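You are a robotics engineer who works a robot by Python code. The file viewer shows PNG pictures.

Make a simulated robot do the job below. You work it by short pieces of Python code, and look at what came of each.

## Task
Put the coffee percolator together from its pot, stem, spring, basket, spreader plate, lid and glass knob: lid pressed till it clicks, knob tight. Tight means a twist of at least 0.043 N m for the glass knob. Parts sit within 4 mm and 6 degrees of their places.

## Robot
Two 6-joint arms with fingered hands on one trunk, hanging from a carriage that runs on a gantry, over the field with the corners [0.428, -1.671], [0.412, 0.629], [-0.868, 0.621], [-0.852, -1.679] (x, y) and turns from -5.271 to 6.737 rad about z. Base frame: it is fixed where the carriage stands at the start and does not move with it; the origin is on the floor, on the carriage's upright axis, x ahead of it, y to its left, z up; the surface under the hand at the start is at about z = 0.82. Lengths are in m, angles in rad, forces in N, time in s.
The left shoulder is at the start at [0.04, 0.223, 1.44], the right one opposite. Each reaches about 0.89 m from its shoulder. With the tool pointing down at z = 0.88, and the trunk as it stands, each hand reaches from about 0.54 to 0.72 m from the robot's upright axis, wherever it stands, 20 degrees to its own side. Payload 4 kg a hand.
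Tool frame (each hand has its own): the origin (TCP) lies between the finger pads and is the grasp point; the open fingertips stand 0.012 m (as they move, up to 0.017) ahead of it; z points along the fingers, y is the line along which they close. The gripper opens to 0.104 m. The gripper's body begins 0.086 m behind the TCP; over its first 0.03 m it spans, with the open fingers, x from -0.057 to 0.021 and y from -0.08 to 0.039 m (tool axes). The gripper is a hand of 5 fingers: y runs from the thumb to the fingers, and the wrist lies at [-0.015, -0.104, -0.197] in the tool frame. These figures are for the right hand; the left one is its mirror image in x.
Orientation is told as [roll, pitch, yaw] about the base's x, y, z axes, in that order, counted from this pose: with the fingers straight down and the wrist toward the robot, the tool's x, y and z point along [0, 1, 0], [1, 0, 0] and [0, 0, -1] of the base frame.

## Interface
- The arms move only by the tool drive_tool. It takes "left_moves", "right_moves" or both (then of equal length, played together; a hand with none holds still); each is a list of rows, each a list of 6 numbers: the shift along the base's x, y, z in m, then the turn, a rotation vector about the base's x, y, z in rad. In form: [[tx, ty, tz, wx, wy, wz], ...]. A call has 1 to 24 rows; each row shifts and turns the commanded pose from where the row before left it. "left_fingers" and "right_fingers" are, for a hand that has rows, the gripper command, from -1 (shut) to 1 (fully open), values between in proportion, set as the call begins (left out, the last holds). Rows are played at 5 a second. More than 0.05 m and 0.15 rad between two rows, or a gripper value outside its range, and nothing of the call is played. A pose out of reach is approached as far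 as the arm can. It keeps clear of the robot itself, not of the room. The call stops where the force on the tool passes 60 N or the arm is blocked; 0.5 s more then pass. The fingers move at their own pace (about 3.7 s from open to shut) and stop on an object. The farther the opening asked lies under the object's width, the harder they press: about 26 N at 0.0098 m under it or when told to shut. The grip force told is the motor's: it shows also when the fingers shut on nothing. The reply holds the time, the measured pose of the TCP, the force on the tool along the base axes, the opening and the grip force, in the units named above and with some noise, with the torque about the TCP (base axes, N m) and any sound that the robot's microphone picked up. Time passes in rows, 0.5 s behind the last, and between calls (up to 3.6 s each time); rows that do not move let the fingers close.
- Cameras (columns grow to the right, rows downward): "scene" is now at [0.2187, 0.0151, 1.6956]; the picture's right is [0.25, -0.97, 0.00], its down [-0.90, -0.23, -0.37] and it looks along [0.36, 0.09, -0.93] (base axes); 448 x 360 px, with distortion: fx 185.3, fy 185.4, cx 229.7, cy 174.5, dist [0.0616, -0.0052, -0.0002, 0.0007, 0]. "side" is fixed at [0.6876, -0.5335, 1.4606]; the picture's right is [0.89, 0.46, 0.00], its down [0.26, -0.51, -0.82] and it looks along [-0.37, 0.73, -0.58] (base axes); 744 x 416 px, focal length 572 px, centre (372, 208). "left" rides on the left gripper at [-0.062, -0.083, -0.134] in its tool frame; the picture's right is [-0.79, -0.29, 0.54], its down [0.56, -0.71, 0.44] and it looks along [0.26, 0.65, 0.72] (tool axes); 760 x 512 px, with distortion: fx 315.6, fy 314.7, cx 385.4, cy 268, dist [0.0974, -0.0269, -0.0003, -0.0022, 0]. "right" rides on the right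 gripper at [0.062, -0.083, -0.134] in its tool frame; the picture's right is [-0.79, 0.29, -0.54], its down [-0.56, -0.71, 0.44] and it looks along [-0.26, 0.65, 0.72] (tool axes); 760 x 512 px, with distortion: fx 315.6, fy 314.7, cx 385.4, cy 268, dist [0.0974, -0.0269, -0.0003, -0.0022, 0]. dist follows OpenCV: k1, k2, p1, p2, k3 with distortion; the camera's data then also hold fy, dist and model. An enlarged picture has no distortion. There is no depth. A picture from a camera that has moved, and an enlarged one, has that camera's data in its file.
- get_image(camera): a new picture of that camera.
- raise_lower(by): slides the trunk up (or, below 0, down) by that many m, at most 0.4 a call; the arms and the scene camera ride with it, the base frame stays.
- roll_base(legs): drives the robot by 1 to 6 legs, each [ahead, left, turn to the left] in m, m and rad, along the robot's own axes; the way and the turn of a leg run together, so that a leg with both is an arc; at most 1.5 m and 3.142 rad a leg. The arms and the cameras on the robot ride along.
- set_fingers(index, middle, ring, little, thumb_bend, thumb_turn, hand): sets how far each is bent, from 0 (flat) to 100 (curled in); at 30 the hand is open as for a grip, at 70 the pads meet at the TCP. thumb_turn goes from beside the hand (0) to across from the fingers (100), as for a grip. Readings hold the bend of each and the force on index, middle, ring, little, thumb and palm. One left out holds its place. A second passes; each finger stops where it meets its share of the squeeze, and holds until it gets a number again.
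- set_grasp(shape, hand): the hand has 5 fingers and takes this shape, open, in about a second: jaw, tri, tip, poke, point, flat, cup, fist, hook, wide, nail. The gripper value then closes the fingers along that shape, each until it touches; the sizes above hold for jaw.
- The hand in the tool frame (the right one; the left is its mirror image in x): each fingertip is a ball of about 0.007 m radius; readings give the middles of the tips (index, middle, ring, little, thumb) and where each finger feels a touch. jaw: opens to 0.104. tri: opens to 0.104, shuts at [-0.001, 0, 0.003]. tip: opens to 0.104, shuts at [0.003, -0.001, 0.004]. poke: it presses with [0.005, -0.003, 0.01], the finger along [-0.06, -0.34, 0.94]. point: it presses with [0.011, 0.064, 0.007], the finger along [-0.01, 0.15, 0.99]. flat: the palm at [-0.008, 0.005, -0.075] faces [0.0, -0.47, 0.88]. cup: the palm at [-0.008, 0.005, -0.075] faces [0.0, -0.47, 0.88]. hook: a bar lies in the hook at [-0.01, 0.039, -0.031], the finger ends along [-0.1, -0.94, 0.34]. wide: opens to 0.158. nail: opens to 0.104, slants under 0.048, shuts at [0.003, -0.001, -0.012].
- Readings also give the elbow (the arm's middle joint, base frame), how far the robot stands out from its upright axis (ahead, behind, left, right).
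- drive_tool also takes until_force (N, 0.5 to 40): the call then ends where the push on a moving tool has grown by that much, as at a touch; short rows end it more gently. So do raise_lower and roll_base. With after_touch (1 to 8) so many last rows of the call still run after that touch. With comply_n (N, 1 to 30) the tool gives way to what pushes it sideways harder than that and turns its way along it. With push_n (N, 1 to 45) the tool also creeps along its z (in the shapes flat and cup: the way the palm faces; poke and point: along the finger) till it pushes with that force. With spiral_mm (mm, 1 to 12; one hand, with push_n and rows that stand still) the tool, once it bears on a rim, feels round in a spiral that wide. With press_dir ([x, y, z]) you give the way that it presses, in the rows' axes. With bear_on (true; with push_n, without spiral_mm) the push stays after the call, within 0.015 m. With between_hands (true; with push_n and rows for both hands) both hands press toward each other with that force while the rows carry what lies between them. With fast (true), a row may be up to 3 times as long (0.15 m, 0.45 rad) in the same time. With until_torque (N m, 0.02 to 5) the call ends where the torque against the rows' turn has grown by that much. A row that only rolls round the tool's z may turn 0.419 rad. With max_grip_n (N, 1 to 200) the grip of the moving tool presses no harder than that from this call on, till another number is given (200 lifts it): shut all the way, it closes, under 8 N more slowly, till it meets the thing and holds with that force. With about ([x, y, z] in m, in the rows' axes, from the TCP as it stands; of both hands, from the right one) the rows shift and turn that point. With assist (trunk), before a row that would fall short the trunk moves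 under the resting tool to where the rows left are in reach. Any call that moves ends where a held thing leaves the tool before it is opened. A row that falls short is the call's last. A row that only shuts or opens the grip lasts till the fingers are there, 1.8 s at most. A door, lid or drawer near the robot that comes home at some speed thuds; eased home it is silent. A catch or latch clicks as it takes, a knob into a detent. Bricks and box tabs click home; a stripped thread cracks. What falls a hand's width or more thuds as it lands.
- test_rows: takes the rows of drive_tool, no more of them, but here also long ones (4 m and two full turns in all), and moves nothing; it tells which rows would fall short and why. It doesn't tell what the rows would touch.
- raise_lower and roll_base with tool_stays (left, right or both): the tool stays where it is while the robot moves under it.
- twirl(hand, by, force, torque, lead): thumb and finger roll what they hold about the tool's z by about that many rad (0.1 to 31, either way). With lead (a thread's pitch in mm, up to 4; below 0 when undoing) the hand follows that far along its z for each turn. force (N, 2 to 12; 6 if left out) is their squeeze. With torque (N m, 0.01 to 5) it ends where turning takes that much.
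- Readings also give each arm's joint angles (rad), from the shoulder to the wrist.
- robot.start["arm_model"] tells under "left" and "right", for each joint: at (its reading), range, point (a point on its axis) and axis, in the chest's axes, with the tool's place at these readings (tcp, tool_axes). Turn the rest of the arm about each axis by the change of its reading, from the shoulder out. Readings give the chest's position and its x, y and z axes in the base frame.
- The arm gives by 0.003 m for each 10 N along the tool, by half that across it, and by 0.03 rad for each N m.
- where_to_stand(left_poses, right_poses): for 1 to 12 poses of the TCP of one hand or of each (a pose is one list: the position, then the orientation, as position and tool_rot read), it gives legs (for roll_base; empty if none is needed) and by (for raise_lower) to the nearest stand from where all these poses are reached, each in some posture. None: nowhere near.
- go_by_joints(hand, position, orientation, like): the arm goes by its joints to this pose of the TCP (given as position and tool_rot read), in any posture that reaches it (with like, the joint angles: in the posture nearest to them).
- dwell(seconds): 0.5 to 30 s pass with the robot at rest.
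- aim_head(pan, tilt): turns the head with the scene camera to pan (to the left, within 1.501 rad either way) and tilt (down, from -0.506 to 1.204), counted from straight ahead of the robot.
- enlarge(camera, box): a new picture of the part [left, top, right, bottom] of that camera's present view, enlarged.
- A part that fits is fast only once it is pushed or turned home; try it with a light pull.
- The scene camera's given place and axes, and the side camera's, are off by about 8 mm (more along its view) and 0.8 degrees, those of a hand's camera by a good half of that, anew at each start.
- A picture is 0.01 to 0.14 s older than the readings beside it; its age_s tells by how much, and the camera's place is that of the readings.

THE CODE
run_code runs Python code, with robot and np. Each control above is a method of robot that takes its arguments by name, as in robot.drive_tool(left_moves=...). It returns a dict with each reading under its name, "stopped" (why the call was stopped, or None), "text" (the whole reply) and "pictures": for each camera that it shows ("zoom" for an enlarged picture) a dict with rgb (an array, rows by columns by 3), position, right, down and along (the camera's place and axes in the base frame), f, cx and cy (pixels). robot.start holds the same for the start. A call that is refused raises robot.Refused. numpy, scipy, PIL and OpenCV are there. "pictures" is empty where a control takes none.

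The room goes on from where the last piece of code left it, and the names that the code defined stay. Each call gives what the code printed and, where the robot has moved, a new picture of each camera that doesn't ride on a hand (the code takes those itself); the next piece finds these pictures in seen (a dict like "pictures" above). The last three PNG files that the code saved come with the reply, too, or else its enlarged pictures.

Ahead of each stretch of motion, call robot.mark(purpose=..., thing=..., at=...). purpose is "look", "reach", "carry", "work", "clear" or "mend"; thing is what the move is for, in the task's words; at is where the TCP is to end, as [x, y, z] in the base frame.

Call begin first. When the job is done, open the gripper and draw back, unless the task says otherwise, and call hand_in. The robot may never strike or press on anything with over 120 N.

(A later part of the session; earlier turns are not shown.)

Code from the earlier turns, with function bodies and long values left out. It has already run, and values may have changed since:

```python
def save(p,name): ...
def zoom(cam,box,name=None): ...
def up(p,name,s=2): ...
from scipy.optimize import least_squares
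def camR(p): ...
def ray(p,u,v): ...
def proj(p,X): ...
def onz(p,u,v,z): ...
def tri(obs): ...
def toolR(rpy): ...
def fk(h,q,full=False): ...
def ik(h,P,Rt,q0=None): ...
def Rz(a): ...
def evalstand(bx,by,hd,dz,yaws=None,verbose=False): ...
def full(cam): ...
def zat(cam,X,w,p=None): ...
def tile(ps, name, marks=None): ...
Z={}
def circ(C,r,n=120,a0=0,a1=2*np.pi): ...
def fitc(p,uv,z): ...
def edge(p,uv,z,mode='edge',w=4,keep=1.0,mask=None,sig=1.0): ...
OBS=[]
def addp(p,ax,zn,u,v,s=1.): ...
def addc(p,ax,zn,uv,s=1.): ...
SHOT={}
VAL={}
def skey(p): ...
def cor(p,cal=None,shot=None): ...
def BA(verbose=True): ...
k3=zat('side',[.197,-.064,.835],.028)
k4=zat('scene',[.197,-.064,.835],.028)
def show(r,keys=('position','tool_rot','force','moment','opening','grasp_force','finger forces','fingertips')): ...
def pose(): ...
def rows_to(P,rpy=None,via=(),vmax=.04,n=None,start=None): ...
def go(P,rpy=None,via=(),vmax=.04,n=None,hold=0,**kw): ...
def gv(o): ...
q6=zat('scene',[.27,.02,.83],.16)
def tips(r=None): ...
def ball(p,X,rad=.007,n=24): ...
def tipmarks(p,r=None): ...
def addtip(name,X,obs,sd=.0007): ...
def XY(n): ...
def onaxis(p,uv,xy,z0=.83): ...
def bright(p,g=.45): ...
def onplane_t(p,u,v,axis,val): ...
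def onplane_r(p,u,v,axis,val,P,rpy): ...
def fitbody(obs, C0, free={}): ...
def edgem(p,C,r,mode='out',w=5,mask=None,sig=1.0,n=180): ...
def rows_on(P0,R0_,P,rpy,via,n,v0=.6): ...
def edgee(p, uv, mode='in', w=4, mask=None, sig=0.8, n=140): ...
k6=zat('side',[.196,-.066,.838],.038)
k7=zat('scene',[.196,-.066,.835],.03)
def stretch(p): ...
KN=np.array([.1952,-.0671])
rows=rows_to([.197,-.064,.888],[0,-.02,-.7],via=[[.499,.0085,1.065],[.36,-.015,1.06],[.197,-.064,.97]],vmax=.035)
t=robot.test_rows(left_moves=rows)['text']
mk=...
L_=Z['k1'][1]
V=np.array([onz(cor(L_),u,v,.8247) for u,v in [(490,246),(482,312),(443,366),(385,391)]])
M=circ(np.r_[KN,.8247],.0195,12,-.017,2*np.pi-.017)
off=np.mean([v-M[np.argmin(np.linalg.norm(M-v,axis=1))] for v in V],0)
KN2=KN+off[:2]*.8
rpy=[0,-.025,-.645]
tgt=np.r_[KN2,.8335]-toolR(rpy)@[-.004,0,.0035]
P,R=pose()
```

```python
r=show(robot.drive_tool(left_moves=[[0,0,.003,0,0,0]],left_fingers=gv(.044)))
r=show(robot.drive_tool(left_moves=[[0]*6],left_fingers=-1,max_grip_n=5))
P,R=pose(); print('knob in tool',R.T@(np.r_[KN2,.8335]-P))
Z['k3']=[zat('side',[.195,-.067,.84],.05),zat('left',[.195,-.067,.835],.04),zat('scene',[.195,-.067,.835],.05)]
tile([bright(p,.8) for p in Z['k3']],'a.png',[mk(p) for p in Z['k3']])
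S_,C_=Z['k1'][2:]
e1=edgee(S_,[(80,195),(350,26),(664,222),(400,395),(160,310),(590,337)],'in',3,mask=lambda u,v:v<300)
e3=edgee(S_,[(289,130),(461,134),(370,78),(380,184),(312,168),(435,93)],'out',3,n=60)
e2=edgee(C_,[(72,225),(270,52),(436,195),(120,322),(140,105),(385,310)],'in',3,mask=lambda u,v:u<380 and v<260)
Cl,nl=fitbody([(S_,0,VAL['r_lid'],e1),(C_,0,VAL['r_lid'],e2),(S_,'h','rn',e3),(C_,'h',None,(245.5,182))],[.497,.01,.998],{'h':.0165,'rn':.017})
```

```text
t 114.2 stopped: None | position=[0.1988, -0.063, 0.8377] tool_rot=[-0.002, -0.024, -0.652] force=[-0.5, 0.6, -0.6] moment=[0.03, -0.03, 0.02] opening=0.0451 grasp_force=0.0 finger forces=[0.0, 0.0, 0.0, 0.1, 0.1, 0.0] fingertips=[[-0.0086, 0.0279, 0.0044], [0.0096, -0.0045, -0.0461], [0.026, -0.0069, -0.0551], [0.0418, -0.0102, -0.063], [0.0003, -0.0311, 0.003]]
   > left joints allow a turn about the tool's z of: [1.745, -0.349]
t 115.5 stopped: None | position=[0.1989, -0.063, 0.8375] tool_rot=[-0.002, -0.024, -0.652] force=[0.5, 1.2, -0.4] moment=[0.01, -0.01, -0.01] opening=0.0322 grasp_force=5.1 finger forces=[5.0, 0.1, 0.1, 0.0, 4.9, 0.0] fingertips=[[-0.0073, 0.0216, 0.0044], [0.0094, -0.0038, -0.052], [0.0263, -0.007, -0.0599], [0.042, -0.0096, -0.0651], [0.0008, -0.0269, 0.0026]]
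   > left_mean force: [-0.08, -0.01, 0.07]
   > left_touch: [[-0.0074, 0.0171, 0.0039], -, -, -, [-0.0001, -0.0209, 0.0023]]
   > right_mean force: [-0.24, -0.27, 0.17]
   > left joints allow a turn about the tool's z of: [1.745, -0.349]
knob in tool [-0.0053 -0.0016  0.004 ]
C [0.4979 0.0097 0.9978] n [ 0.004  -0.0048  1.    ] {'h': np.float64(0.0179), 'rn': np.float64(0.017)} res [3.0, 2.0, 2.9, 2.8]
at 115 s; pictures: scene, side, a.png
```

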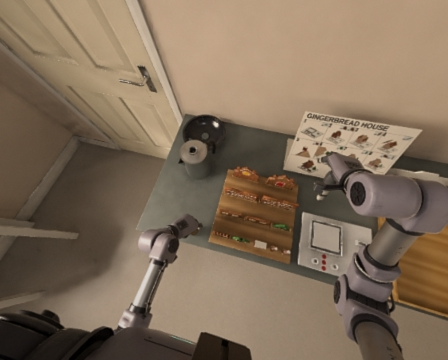

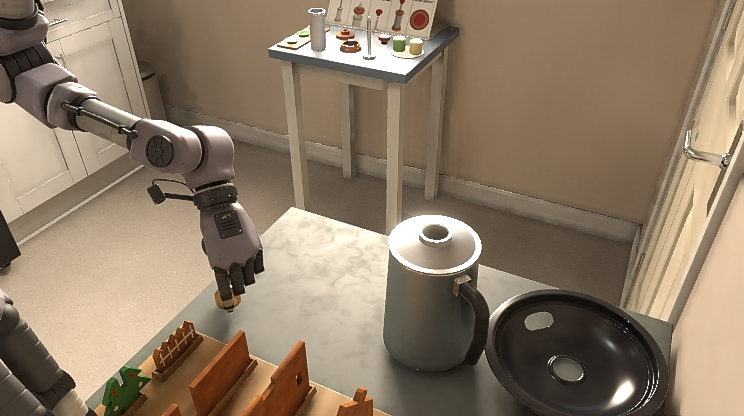

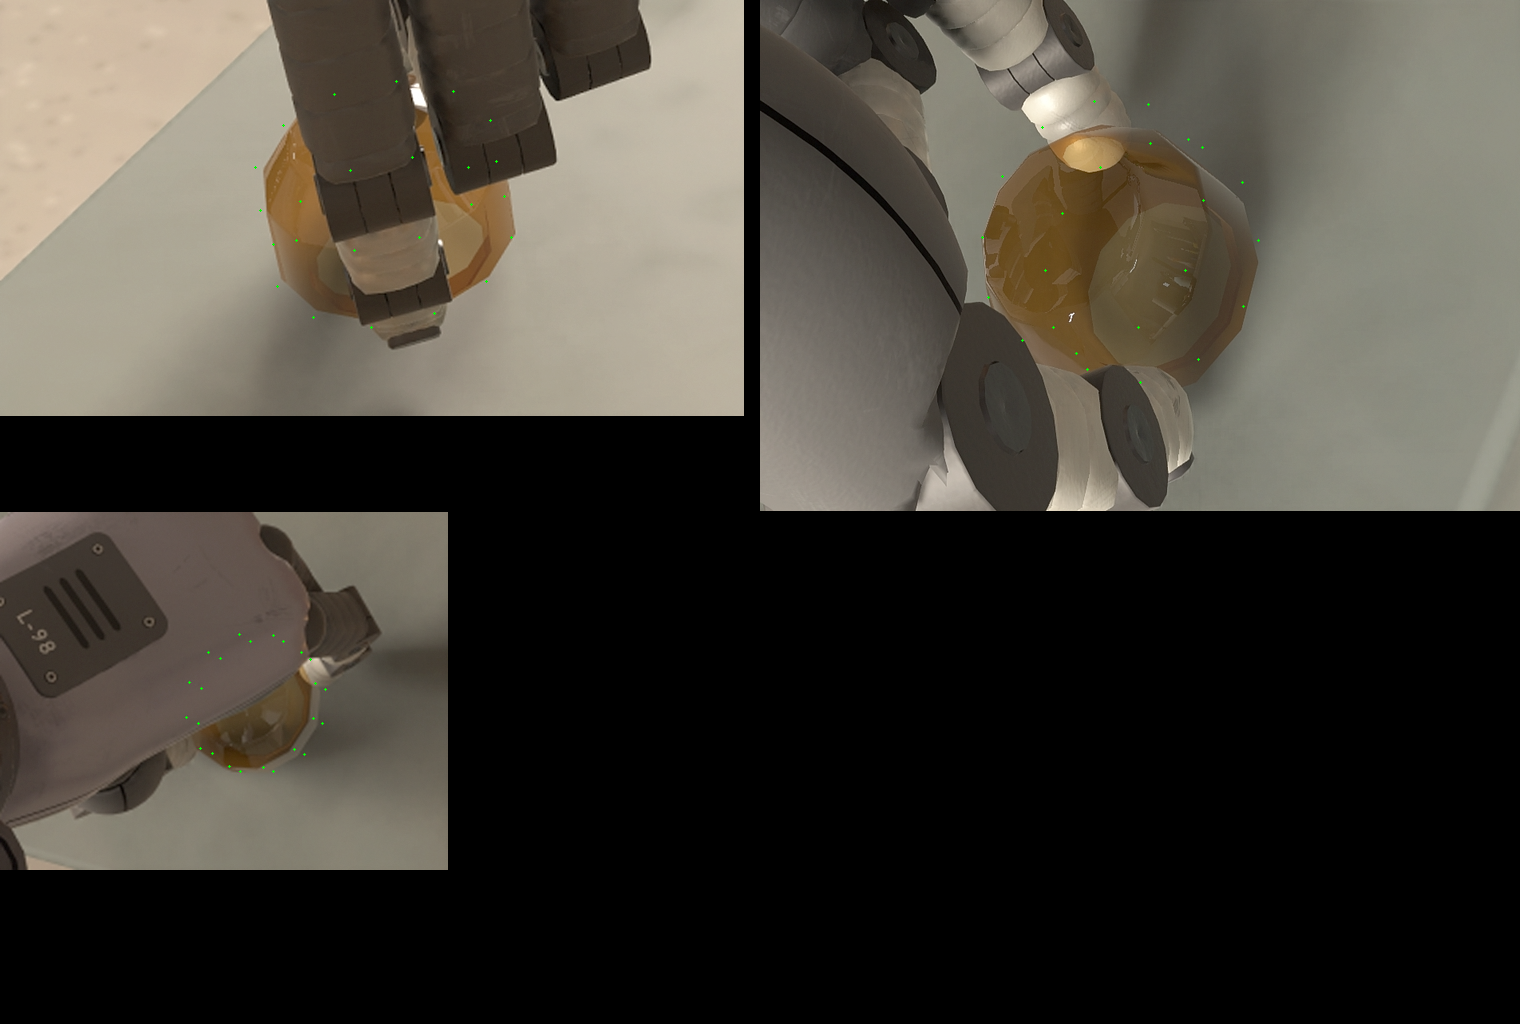

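```python
NK=np.array([.498,.0097,1.0155])
rpy=[0,-.035,.15]; tgt=NK+[0,0,.008]-toolR(rpy)@[-.0045,-.003,.0183]; print(tgt)
robot.mark(purpose='carry',thing='glass knob',at=(tgt-[0,0,.011]).tolist())
rows=np.array(rows_to(tgt,rpy,via=[[.199,-.063,.94],[.35,0.0,1.07],[.49,.014,1.07]],vmax=.03))
n=len(rows); wt=np.clip((np.arange(n)-n*.25),0,3)*np.linalg.norm(rows[:,:3],axis=1); rows[:,3:]=np.outer(wt/wt.sum(),rows[:,3:].sum(0)); rows=rows.tolist()+[[0]*6]
t=robot.test_rows(left_moves=rows)['text']; print(n,t)
if t.startswith('every row'):
    r=show(robot.drive_tool(left_moves=rows))
    Z['k4']=[zat('side',NK+[0,0,.018],.048),zat('left',NK+[0,0,.014],.032),zat('scene',NK+[0,0,.015],.045),zat('left',NK,.065)]
    tile([bright(p,.8) for p in Z['k4']],'a.png')
```

```text
[0.4997 0.0145 1.0419]
22 every row is in reach
left fingertips at the last pose, as now bent (base frame): [[0.522, 0.011, 1.039], [0.492, 0.024, 1.094], [0.486, 0.039, 1.102], [0.481, 0.055, 1.107], [0.474, 0.012, 1.039]]
t 120.5 stopped: None | position=[0.501, 0.0145, 1.0431] tool_rot=[-0.004, -0.036, 0.148] force=[0.3, -0.1, -0.3] moment=[-0.01, 0.01, 0.01] opening=0.0332 grasp_force=5.2 finger forces=[5.1, 0.1, 0.0, 0.1, 5.0, 0.0] fingertips=[[-0.0073, 0.0216, 0.0044], [0.0102, -0.0028, -0.0573], [0.0274, -0.0052, -0.0635], [0.0427, -0.0078, -0.0698], [-0.0002, -0.0264, 0.0032]]
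   > left_touch: [[-0.007, 0.0173, 0.0036], -, -, -, [-0.0009, -0.0198, 0.003]]
   > left joints allow a turn about the tool's z of: [1.92, -1.92]
at 120 s; pictures: scene, side, a.png
```

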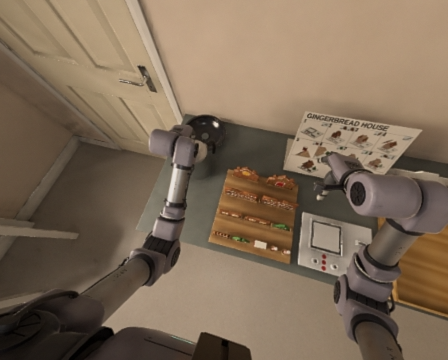

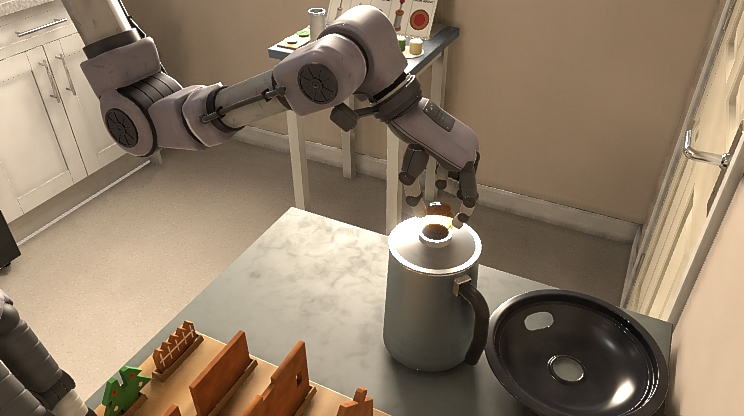

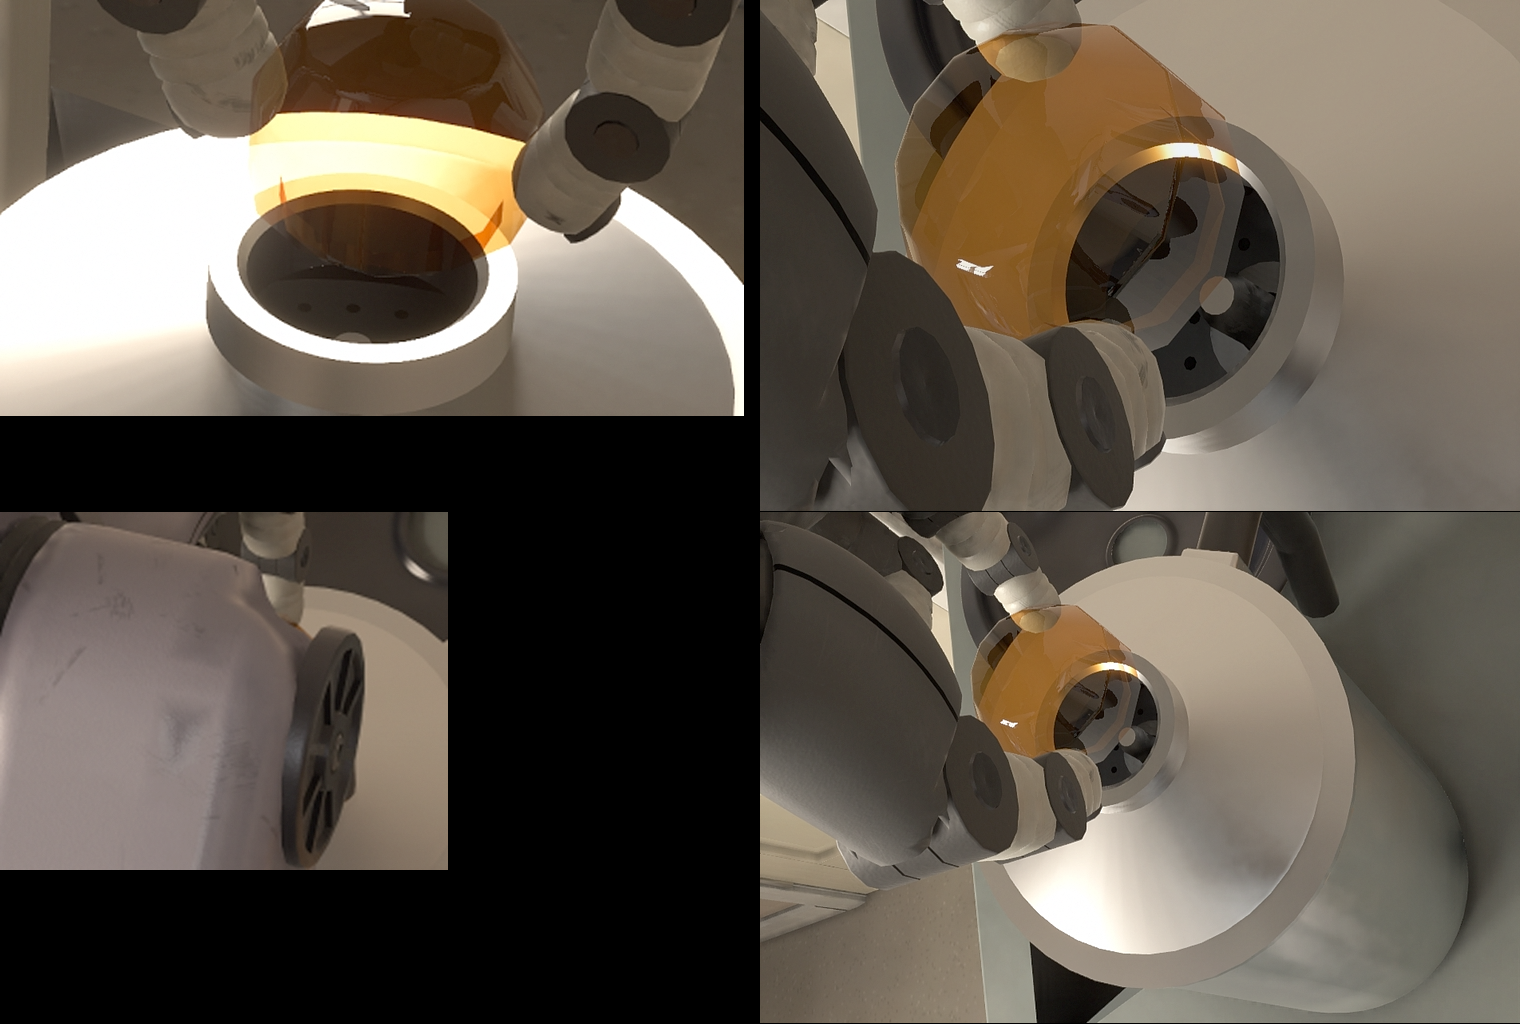

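```python
from scipy.spatial import ConvexHull
def kverts(C,n,ph,H,H2,r2,r1=.0195):
    n=np.array(n)/np.linalg.norm(n); ex=np.cross([0,1,0],n); ex/=np.linalg.norm(ex); ey=np.cross(n,ex); t=ph+np.arange(12)*np.pi/6; U=np.outer(np.cos(t),ex)+np.outer(np.sin(t),ey)
    return np.r_[C+r1*U,C+H*n+r1*U,C+H2*n+r2*U]
def vres(p,uv,V):
    q=proj(p,V); return np.concatenate([q[np.argmin(np.linalg.norm(q-w,axis=1))]-w for w in np.array(uv,float)])
uv6=np.array([(472,615),(570,696),(730,721),(893,685),(1030,594),(1096,477),(1040,194),(418,327),(530,140),(632,77),(755,51),(866,68)])/2
pk=cor(k6)
s=least_squares(lambda x:vres(pk,uv6,kverts(np.r_[x[:2],.8247],[0,0,1],*x[2:])),[.1952,-.0671,-.017,.0158,.027,.0125],x_scale=1e-3); print(s.x,np.abs(s.fun).max()); KM=s.x[3:]
ks=zat('side',NK+[.002,0,.024],.045); kl=Z['k4'][1]
def sat(p):
    a_=np.asarray(p['rgb']).astype(float); v=(a_[...,0]-a_[...,2])/(a_[...,0]+a_[...,2]+10); q=dict(p); q['rgb']=np.repeat(np.clip(v*500,0,255)[...,None],3,2).astype(np.uint8); return q
tile([bright(ks,.6),bright(kl,.6),sat(ks),sat(kl)],'a.png')
```

```text
[ 0.1953 -0.067   0.0009  0.0149  0.0234  0.0143] 1.7179593826222117
at 120 s; pictures: a.png
```

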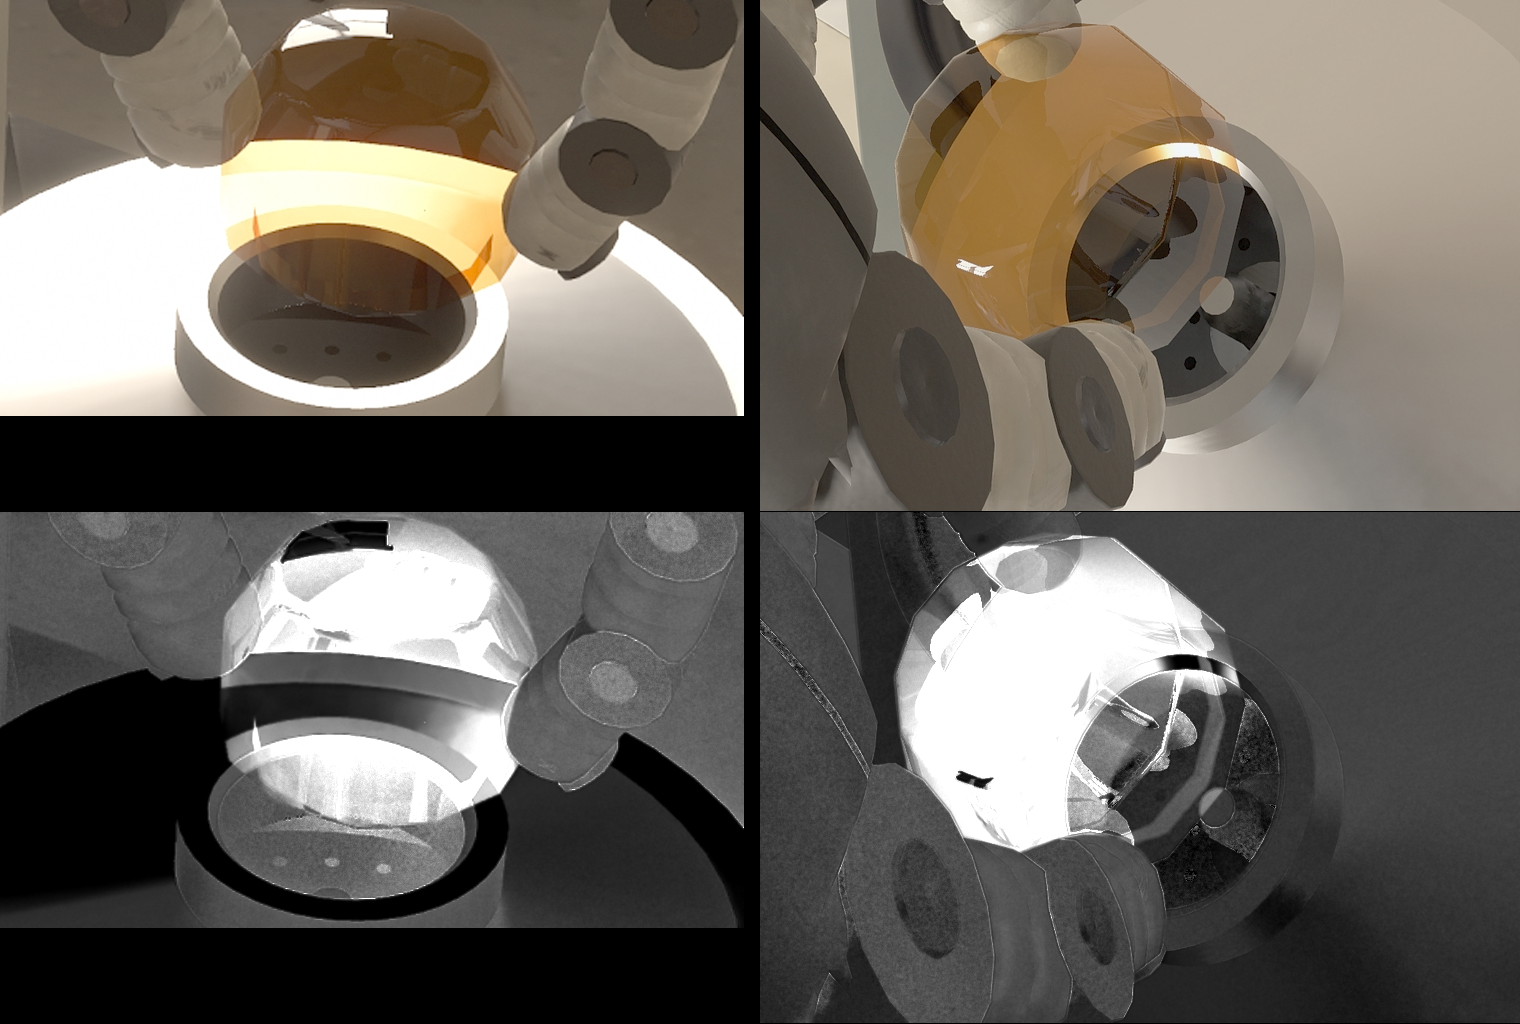

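```python
def hres(p,uv,V):
    hq=ConvexHull(proj(p,V)).equations; return (np.array(uv,float)@hq[:,:2].T+hq[:,2]).max(1)
uvs=[(223,110),(221,200),(224,240),(270,292),(354,318),(440,312),(500,282),(517,253),(535,135),(520,92),(480,40),(440,15),(372,4),(312,12),(268,42),(245,77)]
uvl=[(355,26),(300,22),(265,25),(225,40),(195,58),(153,110),(137,168),(140,215),(150,255),(410,72),(464,117),(484,180),(470,258),(462,282),(425,332)]
L2_=Z['k4'][3]
VAL['z_lidon']=.9978;VAL['z_neckon']=1.0155
addc(Z['k1'][2],'lidon','lidon',e1); OBS[-1]['r']='r_lid'; addc(Z['k1'][3],'lidon','lidon',e2); OBS[-1]['r']='r_lid'; addc(Z['k1'][2],'lidon','neckon',e3); VAL['r_neckon']=.017
e5=edgee(L2_,[(420,44),(595,245),(385,475),(245,410),(530,410),(545,100)],'in',4,mask=lambda u,v:(u>500 or v>400)); addc(L2_,'lidon','lidon',e5); OBS[-1]['r']='r_lid'
BA(False); NK=np.r_[XY('lidon'),VAL['z_neckon']]; print('neck',NK,VAL['z_lidon'],SHOT[skey(kl)])
ps,pl=cor(ks),cor(kl); best=None
for ph in (0,.13,.26,.39):
    s=least_squares(lambda x:np.r_[hres(ps,uvs,kverts(x[:3],[x[3],x[4],1],x[5],*KM)),hres(pl,uvl,kverts(x[:3],[x[3],x[4],1],x[5],*KM))],[.5,.01,1.03,0,0,ph],x_scale=[1e-3]*3+[.05]*3,loss='soft_l1')
    if best is None or s.cost<best.cost: best=s
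print(best.x,best.fun.round(1)); x=best.x; V=kverts(x[:3],[x[3],x[4],1],x[5],*KM)
tile([bright(ks,.6),bright(kl,.6)],'a.png',[proj(p,np.r_[V,circ(NK,.017,40)]) for p in (ps,pl)])
```

```text
bad: [(55, 'scene', 'stemtop', array([ 0.4, -3.1])), (81, 'left', 'rim', np.float64(4.9))]
neck [0.4978 0.0099 1.0154] 0.9979601645849234 [ 0.0002  0.0001  0.0001 -0.0001  0.0005 -0.0002]
[ 0.5008  0.0098  1.03    0.0203 -0.0225  0.2655] [-0.1 -4.3  0.6  3.5  1.6  0.8  0.2 -0.8  0.7 -0.7 -0.1 -0.1 -0.6  3.1  4.  -1.4 -0.4 -0.2  1.2  1.2  0.1  1.5  0.7  1.9 -0.5 -1.4  0.2  1.1 -0.3
  0.2  4.6]
at 120 s; pictures: a.png
```

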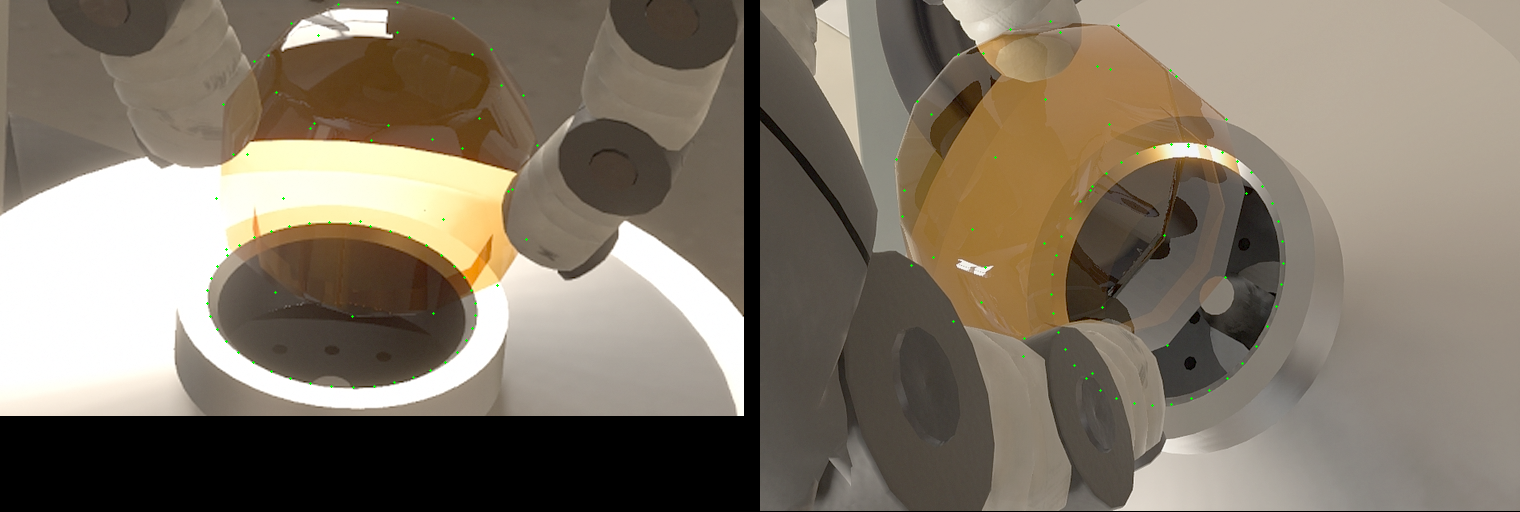

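```python
robot.mark(purpose='carry',thing='glass knob',at=[.4977,.0149,1.031])
rows=[[-.00165,.0002,-.002,-.011,-.01,0]]*2+[[0,0,-.0014,0,0,0]]*10
r=show(robot.drive_tool(left_moves=rows,until_force=2.2))
def kpics(tag):
    Z[tag]=[zat('side',NK+[0,0,.012],.045),zat('left',NK+[0,0,.008],.032),zat('side',[.4975,.01,.97],.11),zat('left',NK,.065)]
    tile([bright(p,.7) for p in Z[tag]],'a.png',[proj(cor(p),np.r_[circ(NK,.0195,24)]) for p in Z[tag]])
kpics('k5')
```

```text
t 122.8 stopped: stopped in row 9 (left hand): the force on the tool changed by as much as was asked; the commanded pose now lies on the row's line, as far along as the tool got | position=[0.4963, 0.0162, 1.0298] tool_rot=[-0.022, -0.05, 0.157] force=[0.6, 0.6, 0.5] moment=[-0.01, 0.05, 0.0] opening=0.0327 grasp_force=4.8 finger forces=[5.8, 0.0, 0.0, 0.1, 5.1, 0.0] fingertips=[[-0.0086, 0.0227, 0.0044], [0.0102, -0.0028, -0.0573], [0.0274, -0.0052, -0.0635], [0.0427, -0.0078, -0.0698], [0.0003, -0.0252, 0.0028]]
   > left_touch: [[-0.0064, 0.0177, 0.0029], -, -, -, [-0.0007, -0.0189, 0.0036]]
   > left joints allow a turn about the tool's z of: [1.92, -1.92]
   > stopped in row 9 (left hand): the force on the tool changed by as much as was asked; the commanded pose now lies on the row's line, as far along as the tool got
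at 123 s; pictures: scene, side, a.png
```

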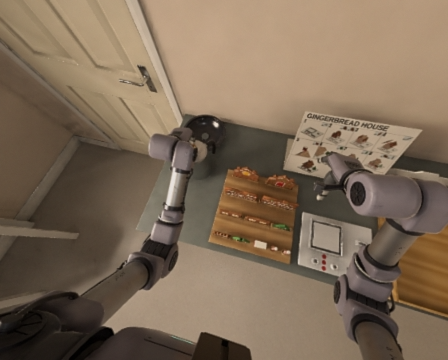

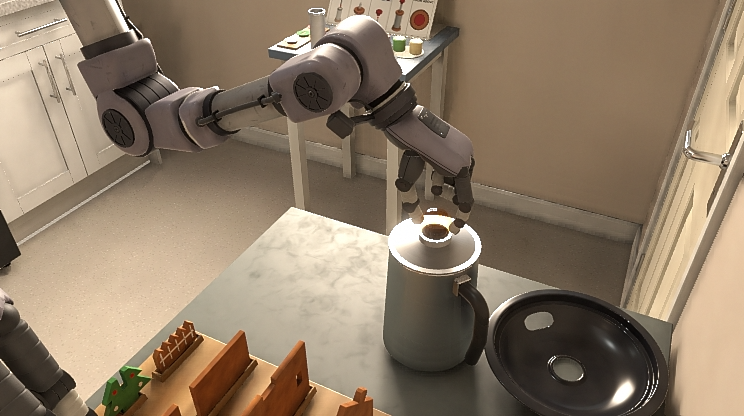

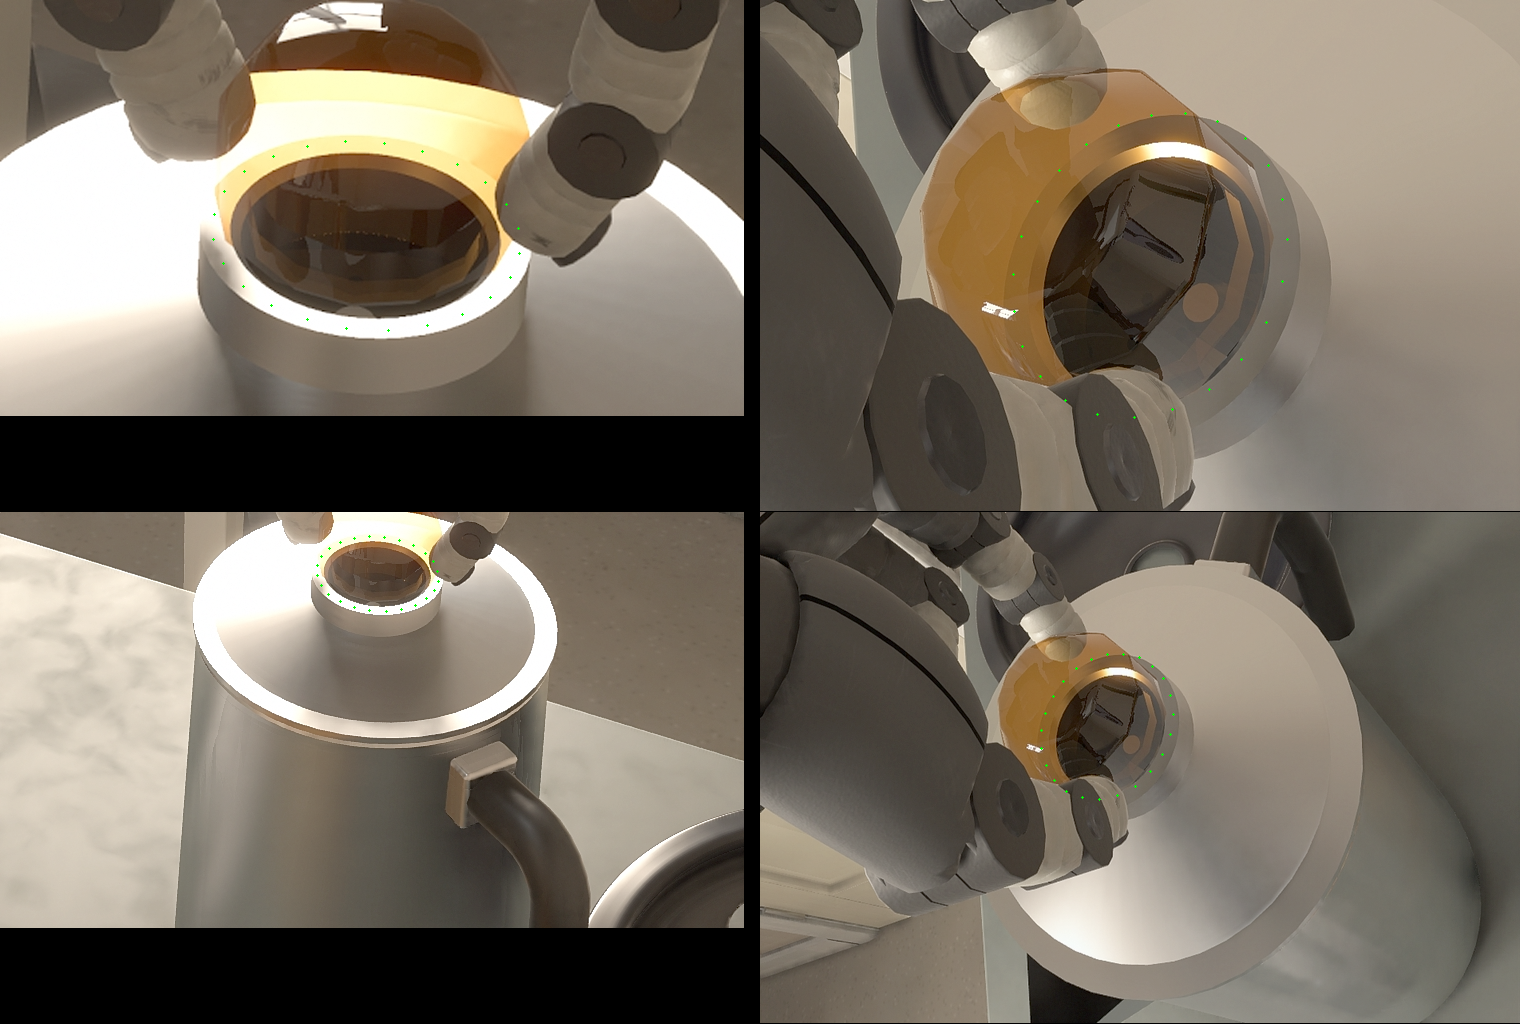

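```python
def kfit(S,L,uvs,uvl):
    ps,pl=cor(S),cor(L); best=None
    for ph in (0,.13,.26,.39):
        s=least_squares(lambda x:np.r_[hres(ps,uvs,kverts(x[:3],[x[3],x[4],1],x[5],*KM)),hres(pl,uvl,kverts(x[:3],[x[3],x[4],1],x[5],*KM))],np.r_[NK,0,0,ph],x_scale=[1e-3]*3+[.05]*3,loss='soft_l1')
        if best is None or s.cost<best.cost: best=s
    x=best.x; print('offset from neck',x[:3]-NK,'lean',x[3:5],'phase',x[5],best.fun.round(1)); return kverts(x[:3],[x[3],x[4],1],x[5],*KM)
S_,L_=Z['k5'][:2]
V=kfit(S_,L_,[(219,103),(215,190),(226,240),(280,288),(358,311),(442,299),(500,262),(529,133),(517,88),(480,36),(438,9),(368,1),(308,8),(262,40)],[(382,69),(310,68),(245,86),(215,108),(178,156),(161,212),(167,268),(178,310),(445,116),(497,170),(513,237),(495,320)])
tile([bright(S_,.6),bright(L_,.6),sat(S_),sat(L_)],'a.png',[proj(cor(p),V) for p in (S_,L_)]*2)
```

```text
offset from neck [-0.0005  0.001   0.0027] lean [-0.0033 -0.0199] phase 0.3050959275343623 [-0.4 -1.4 -1.7 -0.9  2.4 -0.  -0.7  0.5  3.4  3.2  1.5 -2.6  1.7  2.  -0.7 -2.6  0.6 -1.4 -0.5  0.5  1.9 -1.7  1.9  3.2  1.   2.3]
at 123 s; pictures: a.png
```

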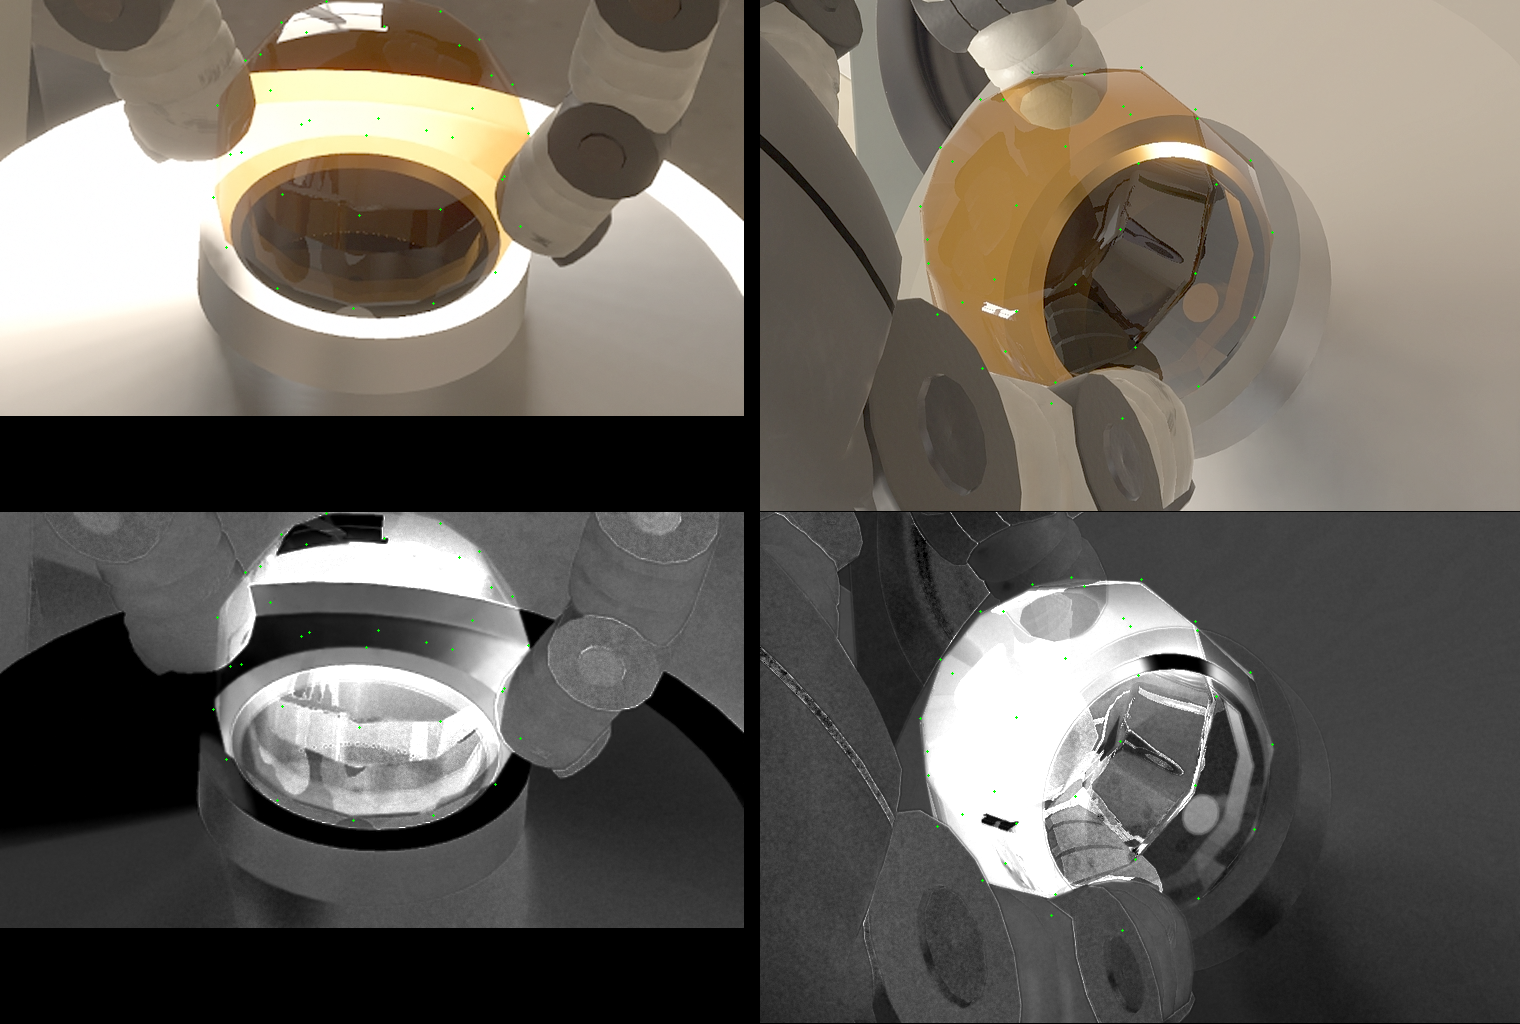

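```python
robot.mark(purpose='work',thing='glass knob',at=[.4963,.0162,1.027])
r=show(robot.twirl(hand='left',by=3.0,force=6,torque=0.06,lead=3))
kpics('k6')
```

```text
t 136.8 stopped: None | position=[0.4919, 0.0114, 1.0294] tool_rot=[0.031, -0.05, -0.758] force=[0.2, 0.4, 0.5] moment=[0.0, 0.01, -0.01] opening=0.0412 grasp_force=0.2 finger forces=[0.1, 0.1, 0.0, 0.0, 0.0, 0.1] fingertips=[[-0.0081, 0.0274, 0.0051], [0.0104, -0.0037, -0.0497], [0.0265, -0.0076, -0.0578], [0.0415, -0.0087, -0.0633], [-0.0003, -0.0297, 0.0033]]
   > left_mean force: [-0.87, -0.45, -0.12]
   > right_mean force: [0.07, -0.08, 0.04]
   > fingers rolled: 3.002
   > strokes: 3
at 137 s; pictures: scene, side, a.png
```

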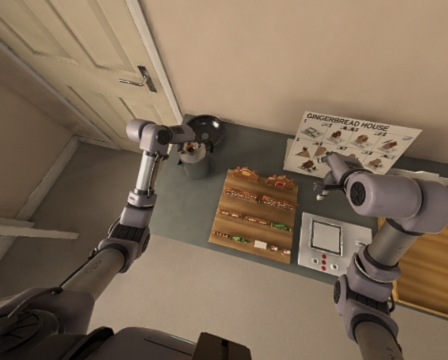

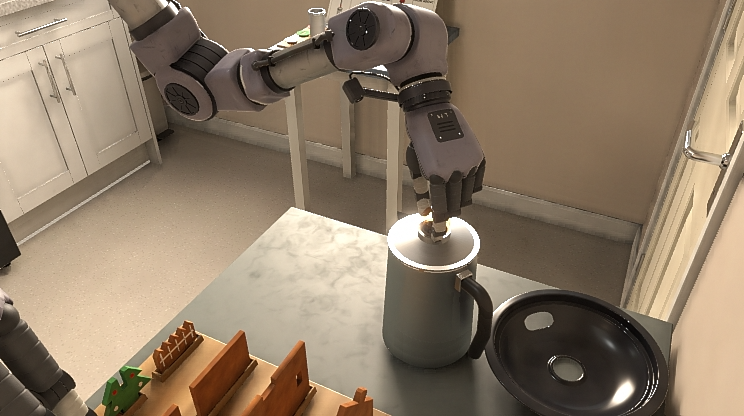

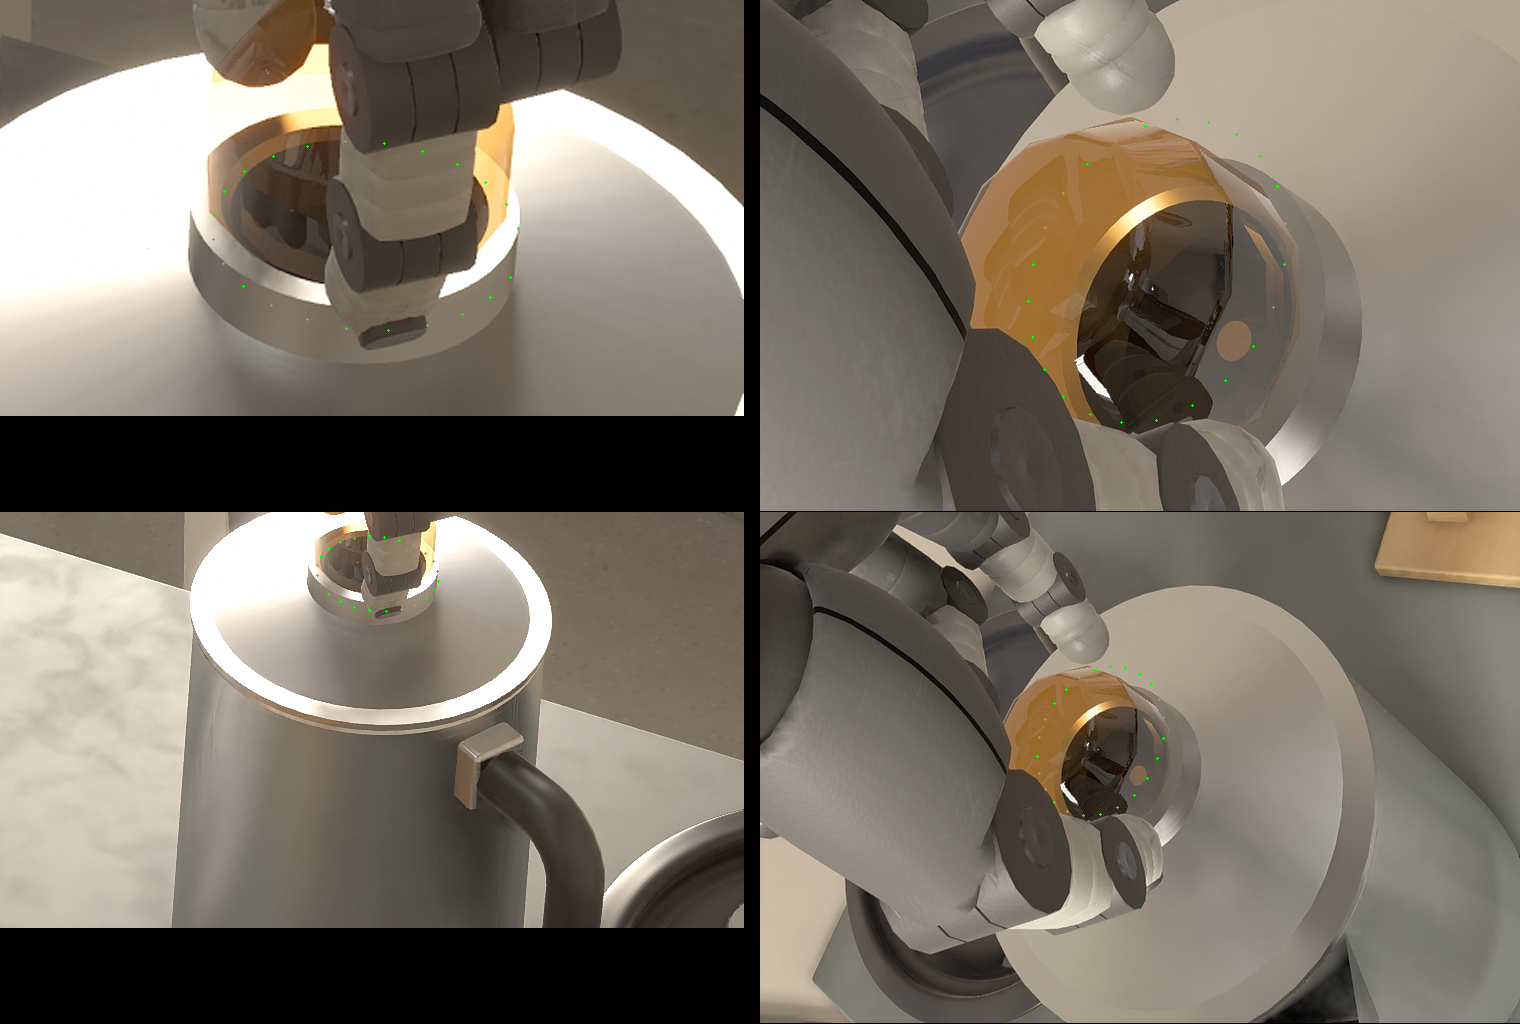

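```python
S_,L_,S2_,L2_=Z['k6']
e1=edgee(S2_,[(191,105),(551,112),(378,212),(250,177),(500,182),(250,28),(490,20)],'in',3,mask=lambda u,v:20<v<160)
e5=edgee(L2_,[(440,74),(615,265),(410,497),(250,410),(560,420),(565,125)],'in',4,mask=lambda u,v:(u>340 and v<200) or (v>440 and u<440))
e6=edgee(L2_,[(440,74),(615,265),(410,497),(250,410),(560,420),(565,125)],'edge',4,mask=lambda u,v:(u>540 and v>200))
Cl,nl=fitbody([(S2_,0,VAL['r_lid'],e1),(L2_,0,VAL['r_lid'],np.r_[e5,e6])],[.495,.014,.998])
NK=np.r_[Cl[:2],VAL['z_neckon']]; P,R=pose(); print(NK,'in tool',R.T@(NK-P))
kc=zat('scene',NK+[0,0,.01],.035); ks=zat('side',NK+[0,0,.012],.045); kl=zat('left',NK+[0,0,.01],.03)
tile([bright(ks,.7),bright(kl,.7),sat(ks),sat(kl)],'a.png',[proj(cor(p),np.r_[circ(NK,.017,24)]) for p in (ks,kl,ks,kl)])
up(zat('scene',[.56,.01,.92],.16),'b.png'); up(kc,'c.png')
```

```text
C [0.4941 0.0135 0.996 ] n [-0.0404 -0.0447  0.9982] {} res [21.6, 24.3]
[0.4941 0.0135 1.0154] in tool [ 0.0026 -0.0005  0.014 ]
at 137 s; pictures: a.png, b.png, c.png
```

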